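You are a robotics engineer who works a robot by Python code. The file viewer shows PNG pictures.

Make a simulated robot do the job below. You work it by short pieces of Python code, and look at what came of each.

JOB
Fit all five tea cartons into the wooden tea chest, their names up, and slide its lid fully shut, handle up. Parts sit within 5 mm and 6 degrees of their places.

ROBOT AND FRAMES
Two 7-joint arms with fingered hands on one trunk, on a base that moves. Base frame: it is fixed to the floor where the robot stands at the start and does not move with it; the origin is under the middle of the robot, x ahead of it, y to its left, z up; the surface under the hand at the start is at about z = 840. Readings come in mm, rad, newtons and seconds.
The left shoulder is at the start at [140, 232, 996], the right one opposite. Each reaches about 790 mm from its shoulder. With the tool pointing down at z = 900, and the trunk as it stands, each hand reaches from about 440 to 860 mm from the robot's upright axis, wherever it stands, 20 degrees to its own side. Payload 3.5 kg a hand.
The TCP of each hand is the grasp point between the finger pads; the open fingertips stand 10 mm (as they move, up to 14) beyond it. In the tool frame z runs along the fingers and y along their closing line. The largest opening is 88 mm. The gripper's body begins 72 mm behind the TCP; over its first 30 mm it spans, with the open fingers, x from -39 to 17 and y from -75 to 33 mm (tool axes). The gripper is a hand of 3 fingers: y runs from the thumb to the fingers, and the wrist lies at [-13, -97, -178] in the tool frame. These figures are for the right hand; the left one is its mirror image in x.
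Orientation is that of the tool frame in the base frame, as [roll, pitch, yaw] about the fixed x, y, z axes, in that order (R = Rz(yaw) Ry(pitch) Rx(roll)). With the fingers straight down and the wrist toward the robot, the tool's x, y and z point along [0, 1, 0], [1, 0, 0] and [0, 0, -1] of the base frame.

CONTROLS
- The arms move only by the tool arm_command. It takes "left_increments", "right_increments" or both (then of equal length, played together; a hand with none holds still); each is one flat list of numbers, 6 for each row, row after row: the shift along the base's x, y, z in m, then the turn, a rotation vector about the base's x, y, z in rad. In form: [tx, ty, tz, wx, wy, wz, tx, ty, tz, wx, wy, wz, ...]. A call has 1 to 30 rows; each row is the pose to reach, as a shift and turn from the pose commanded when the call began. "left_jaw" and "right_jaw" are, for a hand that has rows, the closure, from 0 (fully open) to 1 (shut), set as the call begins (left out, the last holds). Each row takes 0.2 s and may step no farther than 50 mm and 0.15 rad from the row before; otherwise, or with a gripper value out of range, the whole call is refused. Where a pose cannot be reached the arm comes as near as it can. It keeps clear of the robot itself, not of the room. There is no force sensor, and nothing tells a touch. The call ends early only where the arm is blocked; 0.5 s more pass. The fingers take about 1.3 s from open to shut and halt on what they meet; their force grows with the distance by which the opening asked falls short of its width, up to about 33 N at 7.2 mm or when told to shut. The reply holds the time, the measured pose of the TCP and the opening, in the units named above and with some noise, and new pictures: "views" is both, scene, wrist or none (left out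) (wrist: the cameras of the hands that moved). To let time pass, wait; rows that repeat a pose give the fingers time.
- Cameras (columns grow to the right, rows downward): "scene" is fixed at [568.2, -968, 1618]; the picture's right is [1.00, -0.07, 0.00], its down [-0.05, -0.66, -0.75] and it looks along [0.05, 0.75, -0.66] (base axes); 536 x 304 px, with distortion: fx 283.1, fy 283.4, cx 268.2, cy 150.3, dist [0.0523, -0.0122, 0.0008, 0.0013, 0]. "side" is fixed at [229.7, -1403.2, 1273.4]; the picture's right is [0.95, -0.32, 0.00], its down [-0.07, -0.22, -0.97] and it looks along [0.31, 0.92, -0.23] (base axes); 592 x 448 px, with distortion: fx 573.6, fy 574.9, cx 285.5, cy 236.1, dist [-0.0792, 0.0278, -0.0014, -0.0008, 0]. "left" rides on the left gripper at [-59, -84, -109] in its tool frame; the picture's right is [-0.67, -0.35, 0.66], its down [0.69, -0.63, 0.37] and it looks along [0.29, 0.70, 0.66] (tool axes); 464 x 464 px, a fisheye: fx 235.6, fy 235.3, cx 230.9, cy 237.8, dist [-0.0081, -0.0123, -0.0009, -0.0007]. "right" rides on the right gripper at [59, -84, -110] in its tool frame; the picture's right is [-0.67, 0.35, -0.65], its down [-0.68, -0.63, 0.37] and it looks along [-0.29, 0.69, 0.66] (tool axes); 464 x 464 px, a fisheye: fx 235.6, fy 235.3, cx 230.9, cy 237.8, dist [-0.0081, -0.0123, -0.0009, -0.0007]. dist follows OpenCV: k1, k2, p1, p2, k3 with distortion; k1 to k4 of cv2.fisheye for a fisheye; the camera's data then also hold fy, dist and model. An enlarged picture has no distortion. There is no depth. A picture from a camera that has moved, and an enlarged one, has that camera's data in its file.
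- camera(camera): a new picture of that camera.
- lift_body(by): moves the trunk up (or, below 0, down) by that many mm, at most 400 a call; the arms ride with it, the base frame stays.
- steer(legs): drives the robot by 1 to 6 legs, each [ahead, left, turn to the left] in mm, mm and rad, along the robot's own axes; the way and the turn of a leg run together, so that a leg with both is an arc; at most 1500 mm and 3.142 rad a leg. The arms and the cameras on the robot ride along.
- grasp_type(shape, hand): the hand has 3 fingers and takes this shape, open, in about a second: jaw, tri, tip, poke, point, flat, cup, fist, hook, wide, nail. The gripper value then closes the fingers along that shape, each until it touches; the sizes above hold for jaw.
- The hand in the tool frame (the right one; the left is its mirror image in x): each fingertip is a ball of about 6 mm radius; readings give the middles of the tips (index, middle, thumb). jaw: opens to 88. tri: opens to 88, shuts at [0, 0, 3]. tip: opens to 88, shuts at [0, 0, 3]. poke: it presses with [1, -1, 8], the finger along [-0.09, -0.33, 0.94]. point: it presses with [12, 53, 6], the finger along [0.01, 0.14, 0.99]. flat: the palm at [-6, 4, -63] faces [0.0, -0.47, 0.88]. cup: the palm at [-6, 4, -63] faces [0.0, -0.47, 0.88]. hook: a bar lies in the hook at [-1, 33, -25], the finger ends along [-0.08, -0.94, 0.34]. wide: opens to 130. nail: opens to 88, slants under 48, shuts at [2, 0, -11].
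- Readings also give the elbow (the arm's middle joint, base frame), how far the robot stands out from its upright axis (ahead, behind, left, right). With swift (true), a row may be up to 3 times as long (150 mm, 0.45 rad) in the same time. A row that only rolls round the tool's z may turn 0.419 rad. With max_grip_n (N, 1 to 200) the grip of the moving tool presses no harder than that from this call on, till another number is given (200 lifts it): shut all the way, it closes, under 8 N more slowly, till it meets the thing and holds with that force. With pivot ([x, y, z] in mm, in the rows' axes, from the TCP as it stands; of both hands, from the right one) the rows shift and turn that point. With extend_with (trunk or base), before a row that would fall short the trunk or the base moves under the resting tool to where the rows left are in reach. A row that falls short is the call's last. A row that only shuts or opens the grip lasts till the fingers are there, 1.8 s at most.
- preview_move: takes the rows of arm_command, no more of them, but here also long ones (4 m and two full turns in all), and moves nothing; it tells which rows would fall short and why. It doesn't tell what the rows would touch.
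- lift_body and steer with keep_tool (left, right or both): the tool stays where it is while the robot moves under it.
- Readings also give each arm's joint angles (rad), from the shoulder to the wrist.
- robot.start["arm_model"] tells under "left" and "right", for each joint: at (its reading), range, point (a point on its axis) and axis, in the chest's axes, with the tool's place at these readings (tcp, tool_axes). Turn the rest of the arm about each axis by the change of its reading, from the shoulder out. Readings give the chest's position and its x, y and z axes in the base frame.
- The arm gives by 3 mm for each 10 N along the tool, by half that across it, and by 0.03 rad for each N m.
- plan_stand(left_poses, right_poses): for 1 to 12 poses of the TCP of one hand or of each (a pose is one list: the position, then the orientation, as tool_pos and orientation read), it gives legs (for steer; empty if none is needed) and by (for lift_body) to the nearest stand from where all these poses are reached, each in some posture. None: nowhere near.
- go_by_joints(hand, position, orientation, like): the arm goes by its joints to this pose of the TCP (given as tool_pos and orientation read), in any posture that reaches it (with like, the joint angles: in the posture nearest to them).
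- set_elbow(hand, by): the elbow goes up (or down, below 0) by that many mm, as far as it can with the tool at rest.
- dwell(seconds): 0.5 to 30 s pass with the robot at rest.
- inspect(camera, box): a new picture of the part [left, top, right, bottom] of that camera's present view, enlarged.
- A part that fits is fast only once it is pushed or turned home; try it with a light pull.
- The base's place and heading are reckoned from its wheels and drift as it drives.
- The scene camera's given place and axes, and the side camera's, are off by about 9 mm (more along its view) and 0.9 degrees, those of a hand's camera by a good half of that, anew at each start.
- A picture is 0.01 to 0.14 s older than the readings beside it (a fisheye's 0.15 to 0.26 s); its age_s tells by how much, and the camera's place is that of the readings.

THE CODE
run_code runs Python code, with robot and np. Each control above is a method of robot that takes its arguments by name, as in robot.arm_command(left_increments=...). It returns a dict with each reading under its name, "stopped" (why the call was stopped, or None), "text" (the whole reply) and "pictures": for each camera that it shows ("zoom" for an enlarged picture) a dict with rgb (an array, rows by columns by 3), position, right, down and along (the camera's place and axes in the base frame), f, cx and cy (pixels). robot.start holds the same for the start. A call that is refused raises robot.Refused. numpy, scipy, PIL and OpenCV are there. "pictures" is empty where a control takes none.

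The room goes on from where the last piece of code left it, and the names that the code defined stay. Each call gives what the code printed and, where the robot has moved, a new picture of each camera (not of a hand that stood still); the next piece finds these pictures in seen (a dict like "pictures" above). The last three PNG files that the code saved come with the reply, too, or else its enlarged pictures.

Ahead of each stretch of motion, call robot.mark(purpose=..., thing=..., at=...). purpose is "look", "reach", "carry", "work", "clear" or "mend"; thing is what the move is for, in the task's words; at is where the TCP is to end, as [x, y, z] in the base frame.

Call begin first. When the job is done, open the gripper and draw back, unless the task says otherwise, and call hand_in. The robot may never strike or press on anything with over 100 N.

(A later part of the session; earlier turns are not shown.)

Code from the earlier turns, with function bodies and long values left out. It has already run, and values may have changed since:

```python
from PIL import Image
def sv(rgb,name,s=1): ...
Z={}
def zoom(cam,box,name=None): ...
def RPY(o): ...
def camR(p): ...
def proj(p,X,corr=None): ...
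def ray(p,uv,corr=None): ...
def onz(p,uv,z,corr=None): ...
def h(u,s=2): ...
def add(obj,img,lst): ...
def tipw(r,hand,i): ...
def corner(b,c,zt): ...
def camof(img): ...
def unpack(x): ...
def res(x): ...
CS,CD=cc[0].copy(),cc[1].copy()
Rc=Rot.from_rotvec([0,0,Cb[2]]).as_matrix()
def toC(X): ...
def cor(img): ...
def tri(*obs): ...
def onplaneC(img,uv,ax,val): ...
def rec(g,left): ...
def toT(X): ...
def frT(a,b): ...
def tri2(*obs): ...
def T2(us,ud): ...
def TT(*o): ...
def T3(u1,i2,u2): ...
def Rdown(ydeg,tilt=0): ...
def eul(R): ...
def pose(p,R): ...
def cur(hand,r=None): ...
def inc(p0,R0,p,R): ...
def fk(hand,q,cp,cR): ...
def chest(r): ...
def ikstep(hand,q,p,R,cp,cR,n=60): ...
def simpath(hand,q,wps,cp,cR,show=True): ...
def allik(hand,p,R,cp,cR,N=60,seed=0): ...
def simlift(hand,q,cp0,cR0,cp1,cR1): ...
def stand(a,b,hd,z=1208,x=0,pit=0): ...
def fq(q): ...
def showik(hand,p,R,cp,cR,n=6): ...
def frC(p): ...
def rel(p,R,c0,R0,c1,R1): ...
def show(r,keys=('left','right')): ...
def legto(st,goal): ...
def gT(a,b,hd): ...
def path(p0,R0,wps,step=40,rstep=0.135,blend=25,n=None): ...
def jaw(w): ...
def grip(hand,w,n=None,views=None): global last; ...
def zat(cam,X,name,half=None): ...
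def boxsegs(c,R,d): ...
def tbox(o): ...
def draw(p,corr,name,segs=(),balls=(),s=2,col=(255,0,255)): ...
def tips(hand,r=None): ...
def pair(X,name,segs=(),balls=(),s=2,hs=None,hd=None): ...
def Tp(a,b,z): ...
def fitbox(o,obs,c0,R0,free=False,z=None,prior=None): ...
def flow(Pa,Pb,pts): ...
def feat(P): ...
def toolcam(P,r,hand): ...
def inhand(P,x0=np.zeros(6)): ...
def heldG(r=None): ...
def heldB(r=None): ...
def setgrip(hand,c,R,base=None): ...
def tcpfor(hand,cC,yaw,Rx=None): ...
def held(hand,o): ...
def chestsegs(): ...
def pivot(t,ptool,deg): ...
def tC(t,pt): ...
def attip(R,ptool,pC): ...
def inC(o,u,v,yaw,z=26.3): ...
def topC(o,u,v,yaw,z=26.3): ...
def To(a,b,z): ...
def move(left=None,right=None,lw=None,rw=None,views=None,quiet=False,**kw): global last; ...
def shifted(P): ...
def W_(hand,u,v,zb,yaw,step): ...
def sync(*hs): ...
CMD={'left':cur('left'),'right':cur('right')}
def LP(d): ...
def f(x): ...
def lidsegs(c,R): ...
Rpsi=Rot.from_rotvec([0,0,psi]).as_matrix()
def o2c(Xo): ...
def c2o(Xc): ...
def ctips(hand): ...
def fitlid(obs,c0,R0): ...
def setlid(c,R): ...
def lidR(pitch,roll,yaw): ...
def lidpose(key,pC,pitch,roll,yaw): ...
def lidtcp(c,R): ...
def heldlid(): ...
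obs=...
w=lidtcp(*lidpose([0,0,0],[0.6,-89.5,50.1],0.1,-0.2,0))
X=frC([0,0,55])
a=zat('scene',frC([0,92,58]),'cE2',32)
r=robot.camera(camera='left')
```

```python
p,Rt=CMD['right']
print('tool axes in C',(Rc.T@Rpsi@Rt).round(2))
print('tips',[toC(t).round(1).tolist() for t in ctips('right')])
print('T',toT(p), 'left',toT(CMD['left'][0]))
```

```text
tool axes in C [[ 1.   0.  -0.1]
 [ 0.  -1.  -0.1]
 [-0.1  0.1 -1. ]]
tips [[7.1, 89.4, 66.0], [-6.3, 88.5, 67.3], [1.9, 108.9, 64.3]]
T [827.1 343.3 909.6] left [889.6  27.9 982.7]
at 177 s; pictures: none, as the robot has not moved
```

```python
p,Rt=CMD['right']
p1=p+np.array([0,0,30.]); p2=p+np.array([0,0,125.])+(Rpsi.T@Rc)@np.array([10,35,0.])
robot.mark(purpose='clear',thing='chest lid handle',at=[float(v) for v in p2])
pv=robot.preview_move(right_increments=[float(v) for q in (p1,(p1+p2)/2,p2) for v in inc(p,Rt,q,Rt)])['text']; print(pv[:200])
grip('right',36)
move(right=[(p1,Rt,15),(p2,Rt,35)])
X=frC([0,0,55]); pair(X,'F1',hs=70,hd=76)
a=zat('scene',frC([0,92,58]),'cF2',32); draw(a,CS,'cF2',[])
```

```text
every row is in reach
right fingertips at the last pose, as now bent (base frame): [[940.0, -442.0, 1032.0], [927.0, -439.0, 1033.0], [941.0, -423.0, 1031.0]]
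right width 36.2 [[4.7, 24.4, 3.8], [-9.6, 24.5, 3.0], [0.2, -25.2, 1.7]] None
right t 180.0 rows 6 C [ 12.7 128.  195.5] err [-0.2 -0.2  2.2] [0.06, 0.37, 0.06] w 35.9 q [1.08, 0.85, -0.85, 2.08, 1.82, -1.23, 0.09] elbowT [ 937.5  760.  1133.4]
at 180 s; pictures: scene, right, side, cF1.png, dF1.png, cF2.png
```

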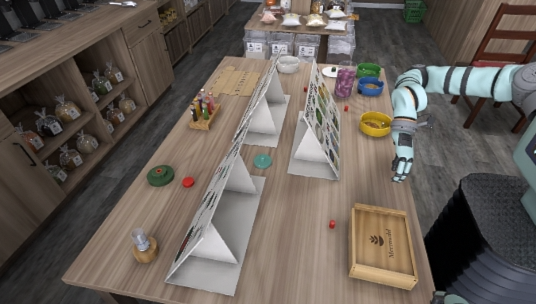

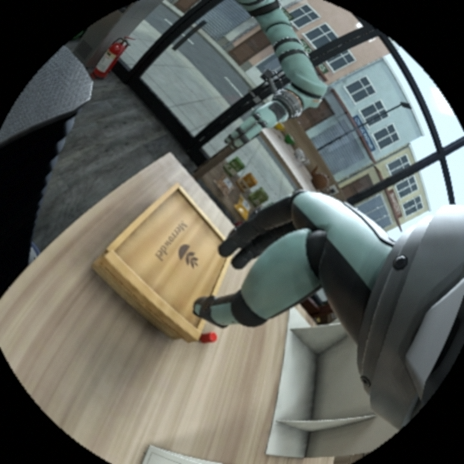

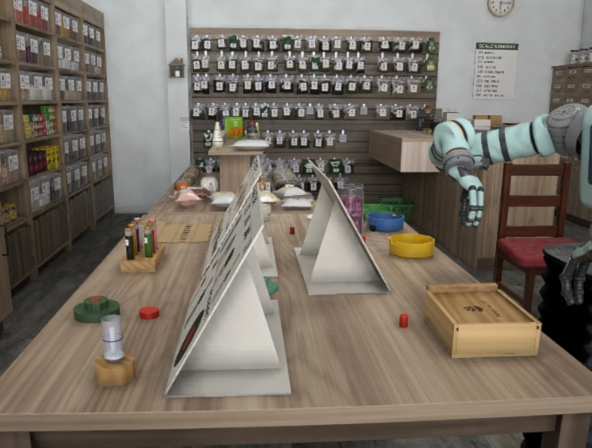

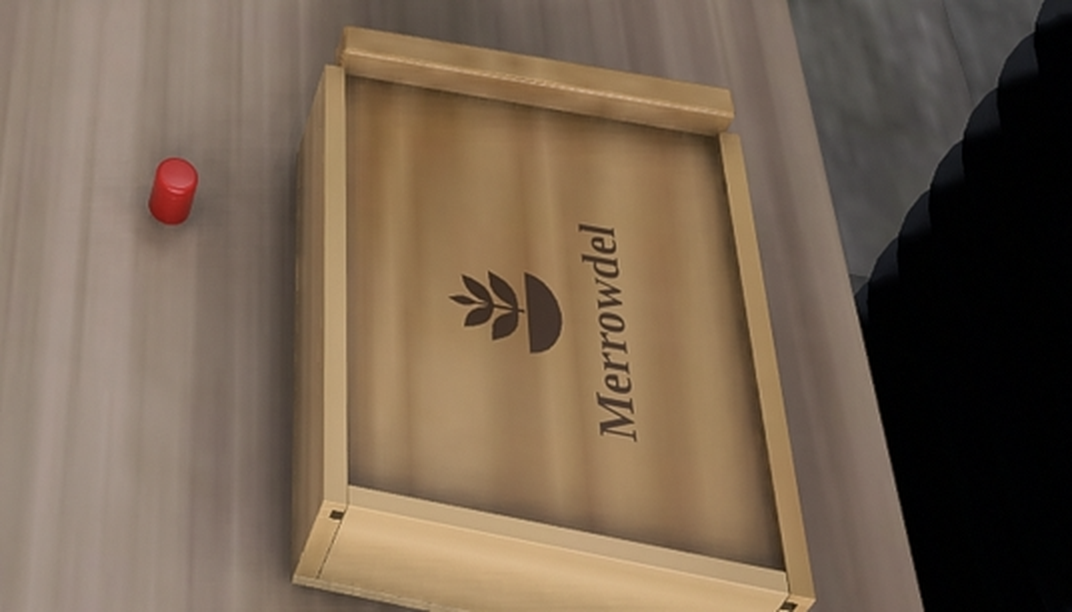

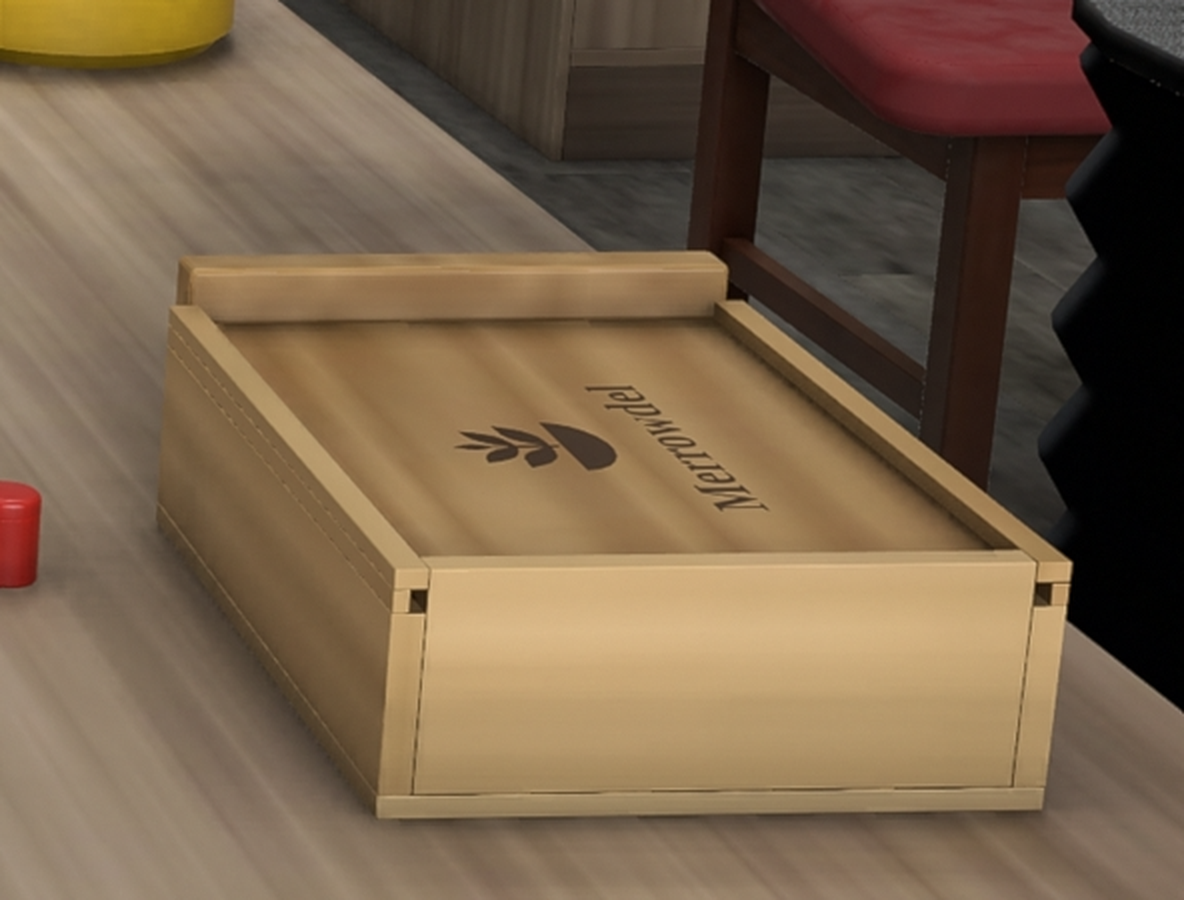

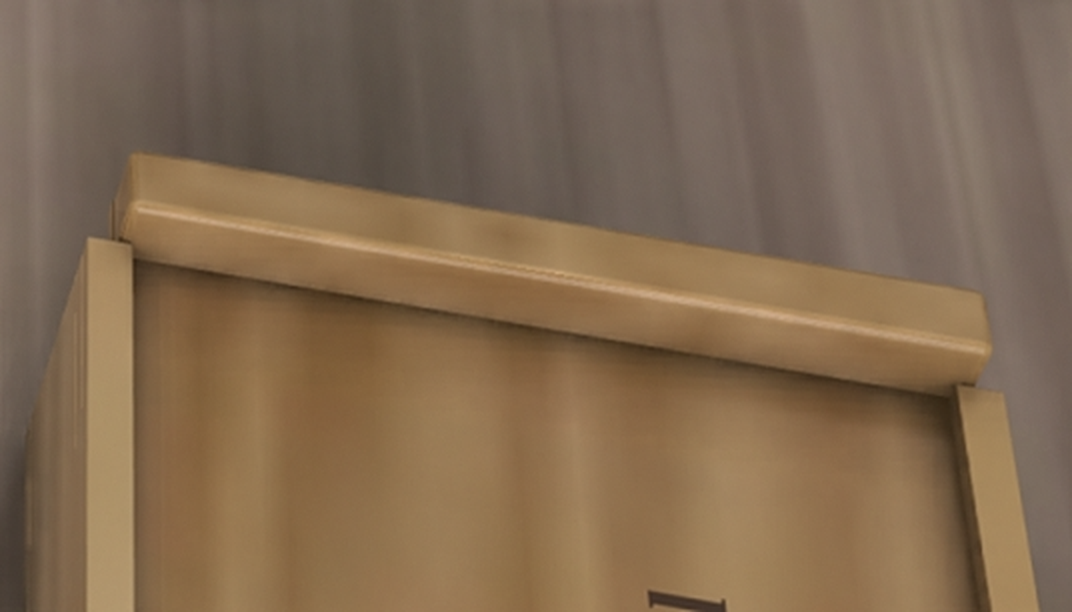

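```python
r=robot.inspect(camera='right',box=[160,178,240,258]); Image.fromarray(r['pictures']['zoom']['rgb']).resize((928,928),Image.LANCZOS).save('rF1.png')
r=robot.inspect(camera='right',box=[85,235,145,295]); Image.fromarray(r['pictures']['zoom']['rgb']).resize((928,928),Image.LANCZOS).save('rF2.png')
s0=robot.start['pictures']['scene']['rgb']; s1=robot.camera(camera='scene')['pictures']['scene']['rgb']
Image.fromarray(np.vstack([s0,s1])).resize((1072,1216),Image.LANCZOS).save('cmp.png')
print(toC(tri(('cF1',(323,501)),('dF1',(395,569)))[0]).round(1), toC(tri(('cF1',(815,599)),('dF1',(1072,562)))[0]).round(1), toC(tri(('cF1',(326,65)),('dF1',(171,305)))[0]).round(1), toC(tri(('cF1',(739,135)),('dF1',(744,300)))[0]).round(1))
print(toC(tri(('cF1',(346,26)),('dF1',(180,256)))[0]).round(1), toC(tri(('cF1',(729,90)),('dF1',(711,251)))[0]).round(1))
```

```text
[-78.  -94.6  61.1] [ 77.8 -93.5  60.8] [-78.6  88.1  61.3] [76.4 88.5 61.4]
[-72.8 101.9  70.4] [ 71.7 101.7  70.9]
at 180 s; pictures: rF1.png, rF2.png, cmp.png
```

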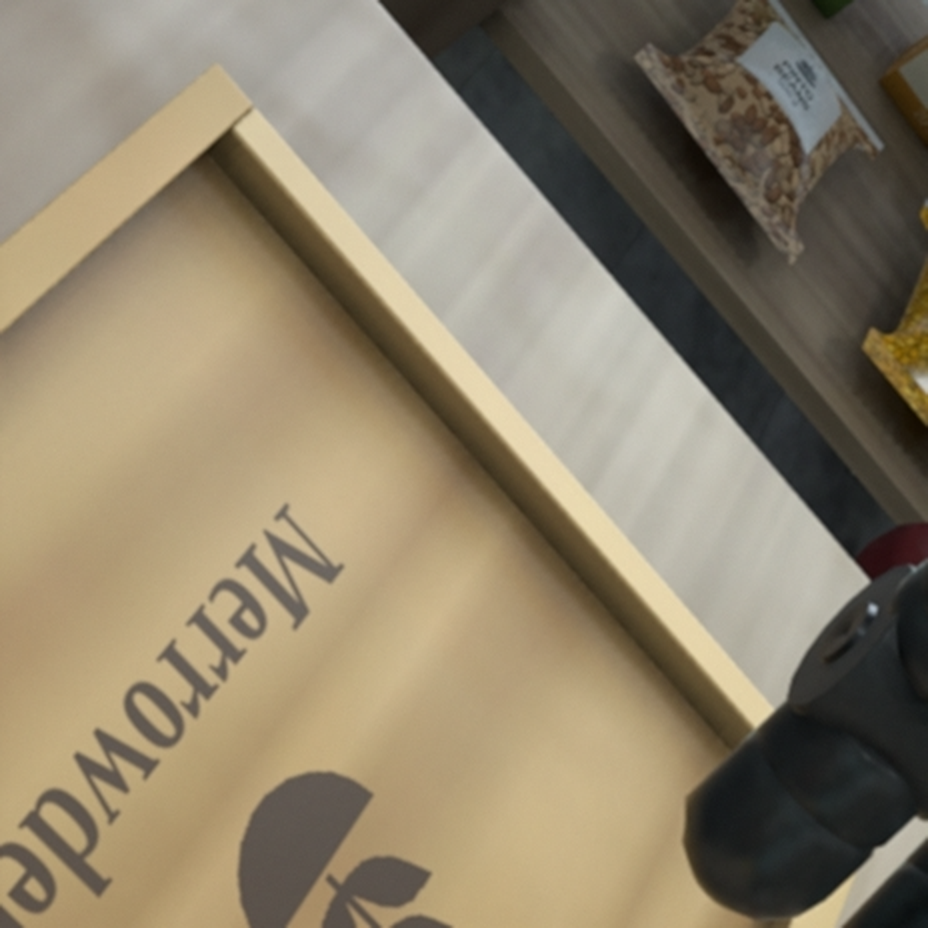

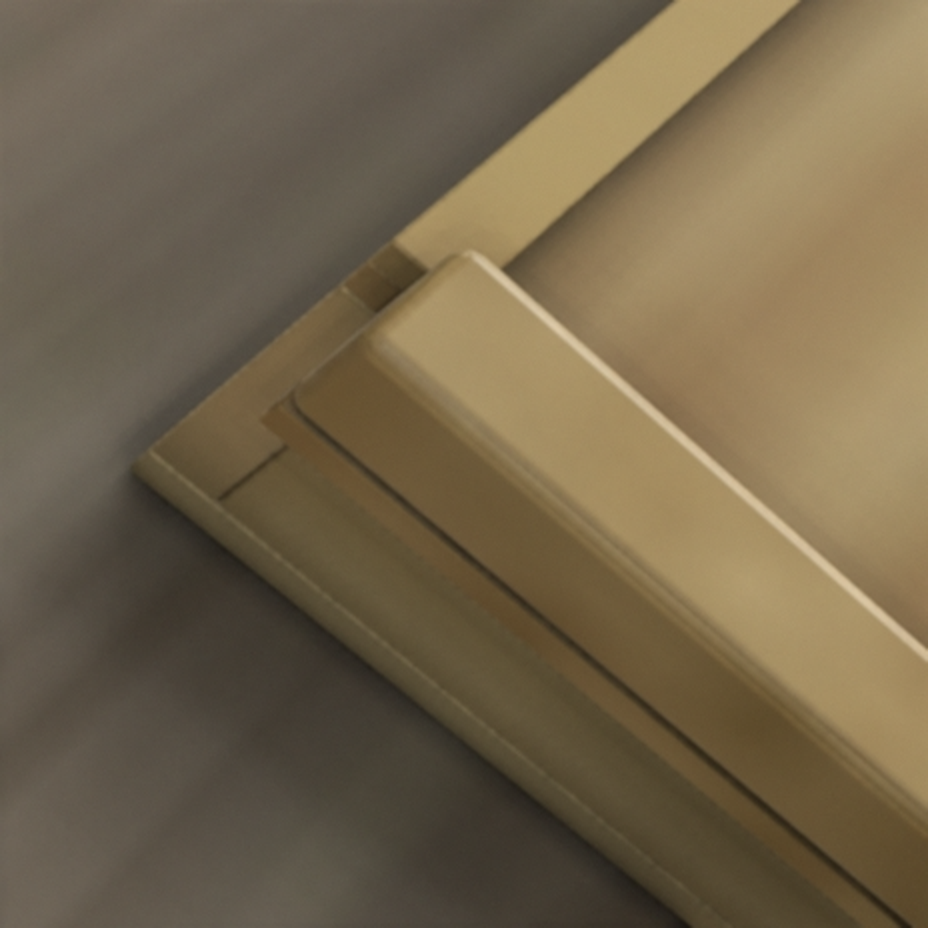

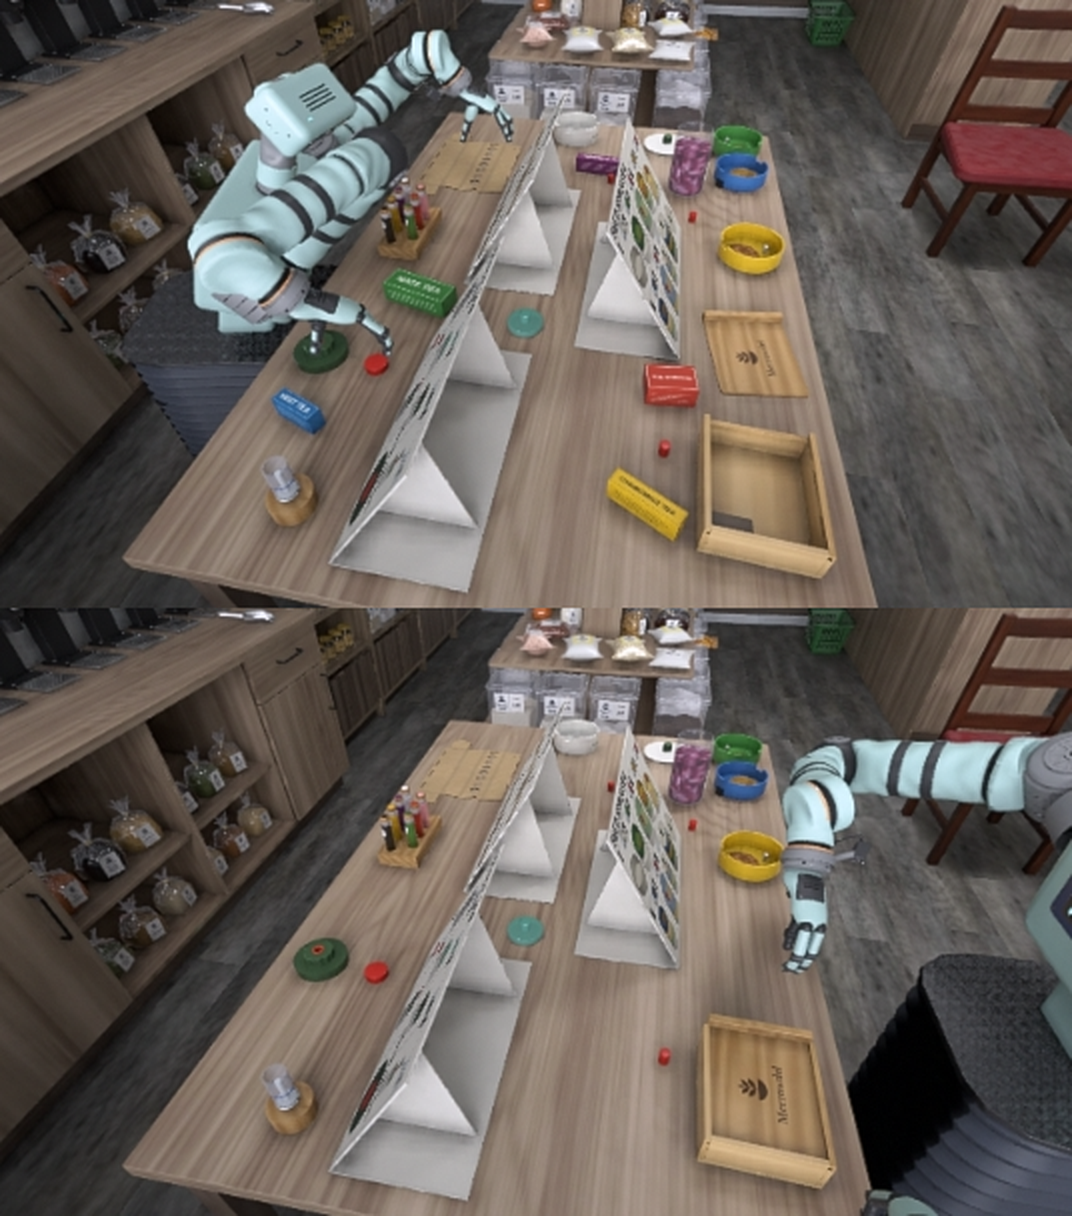

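Request:
hand_in()

```text
Handed in.
```

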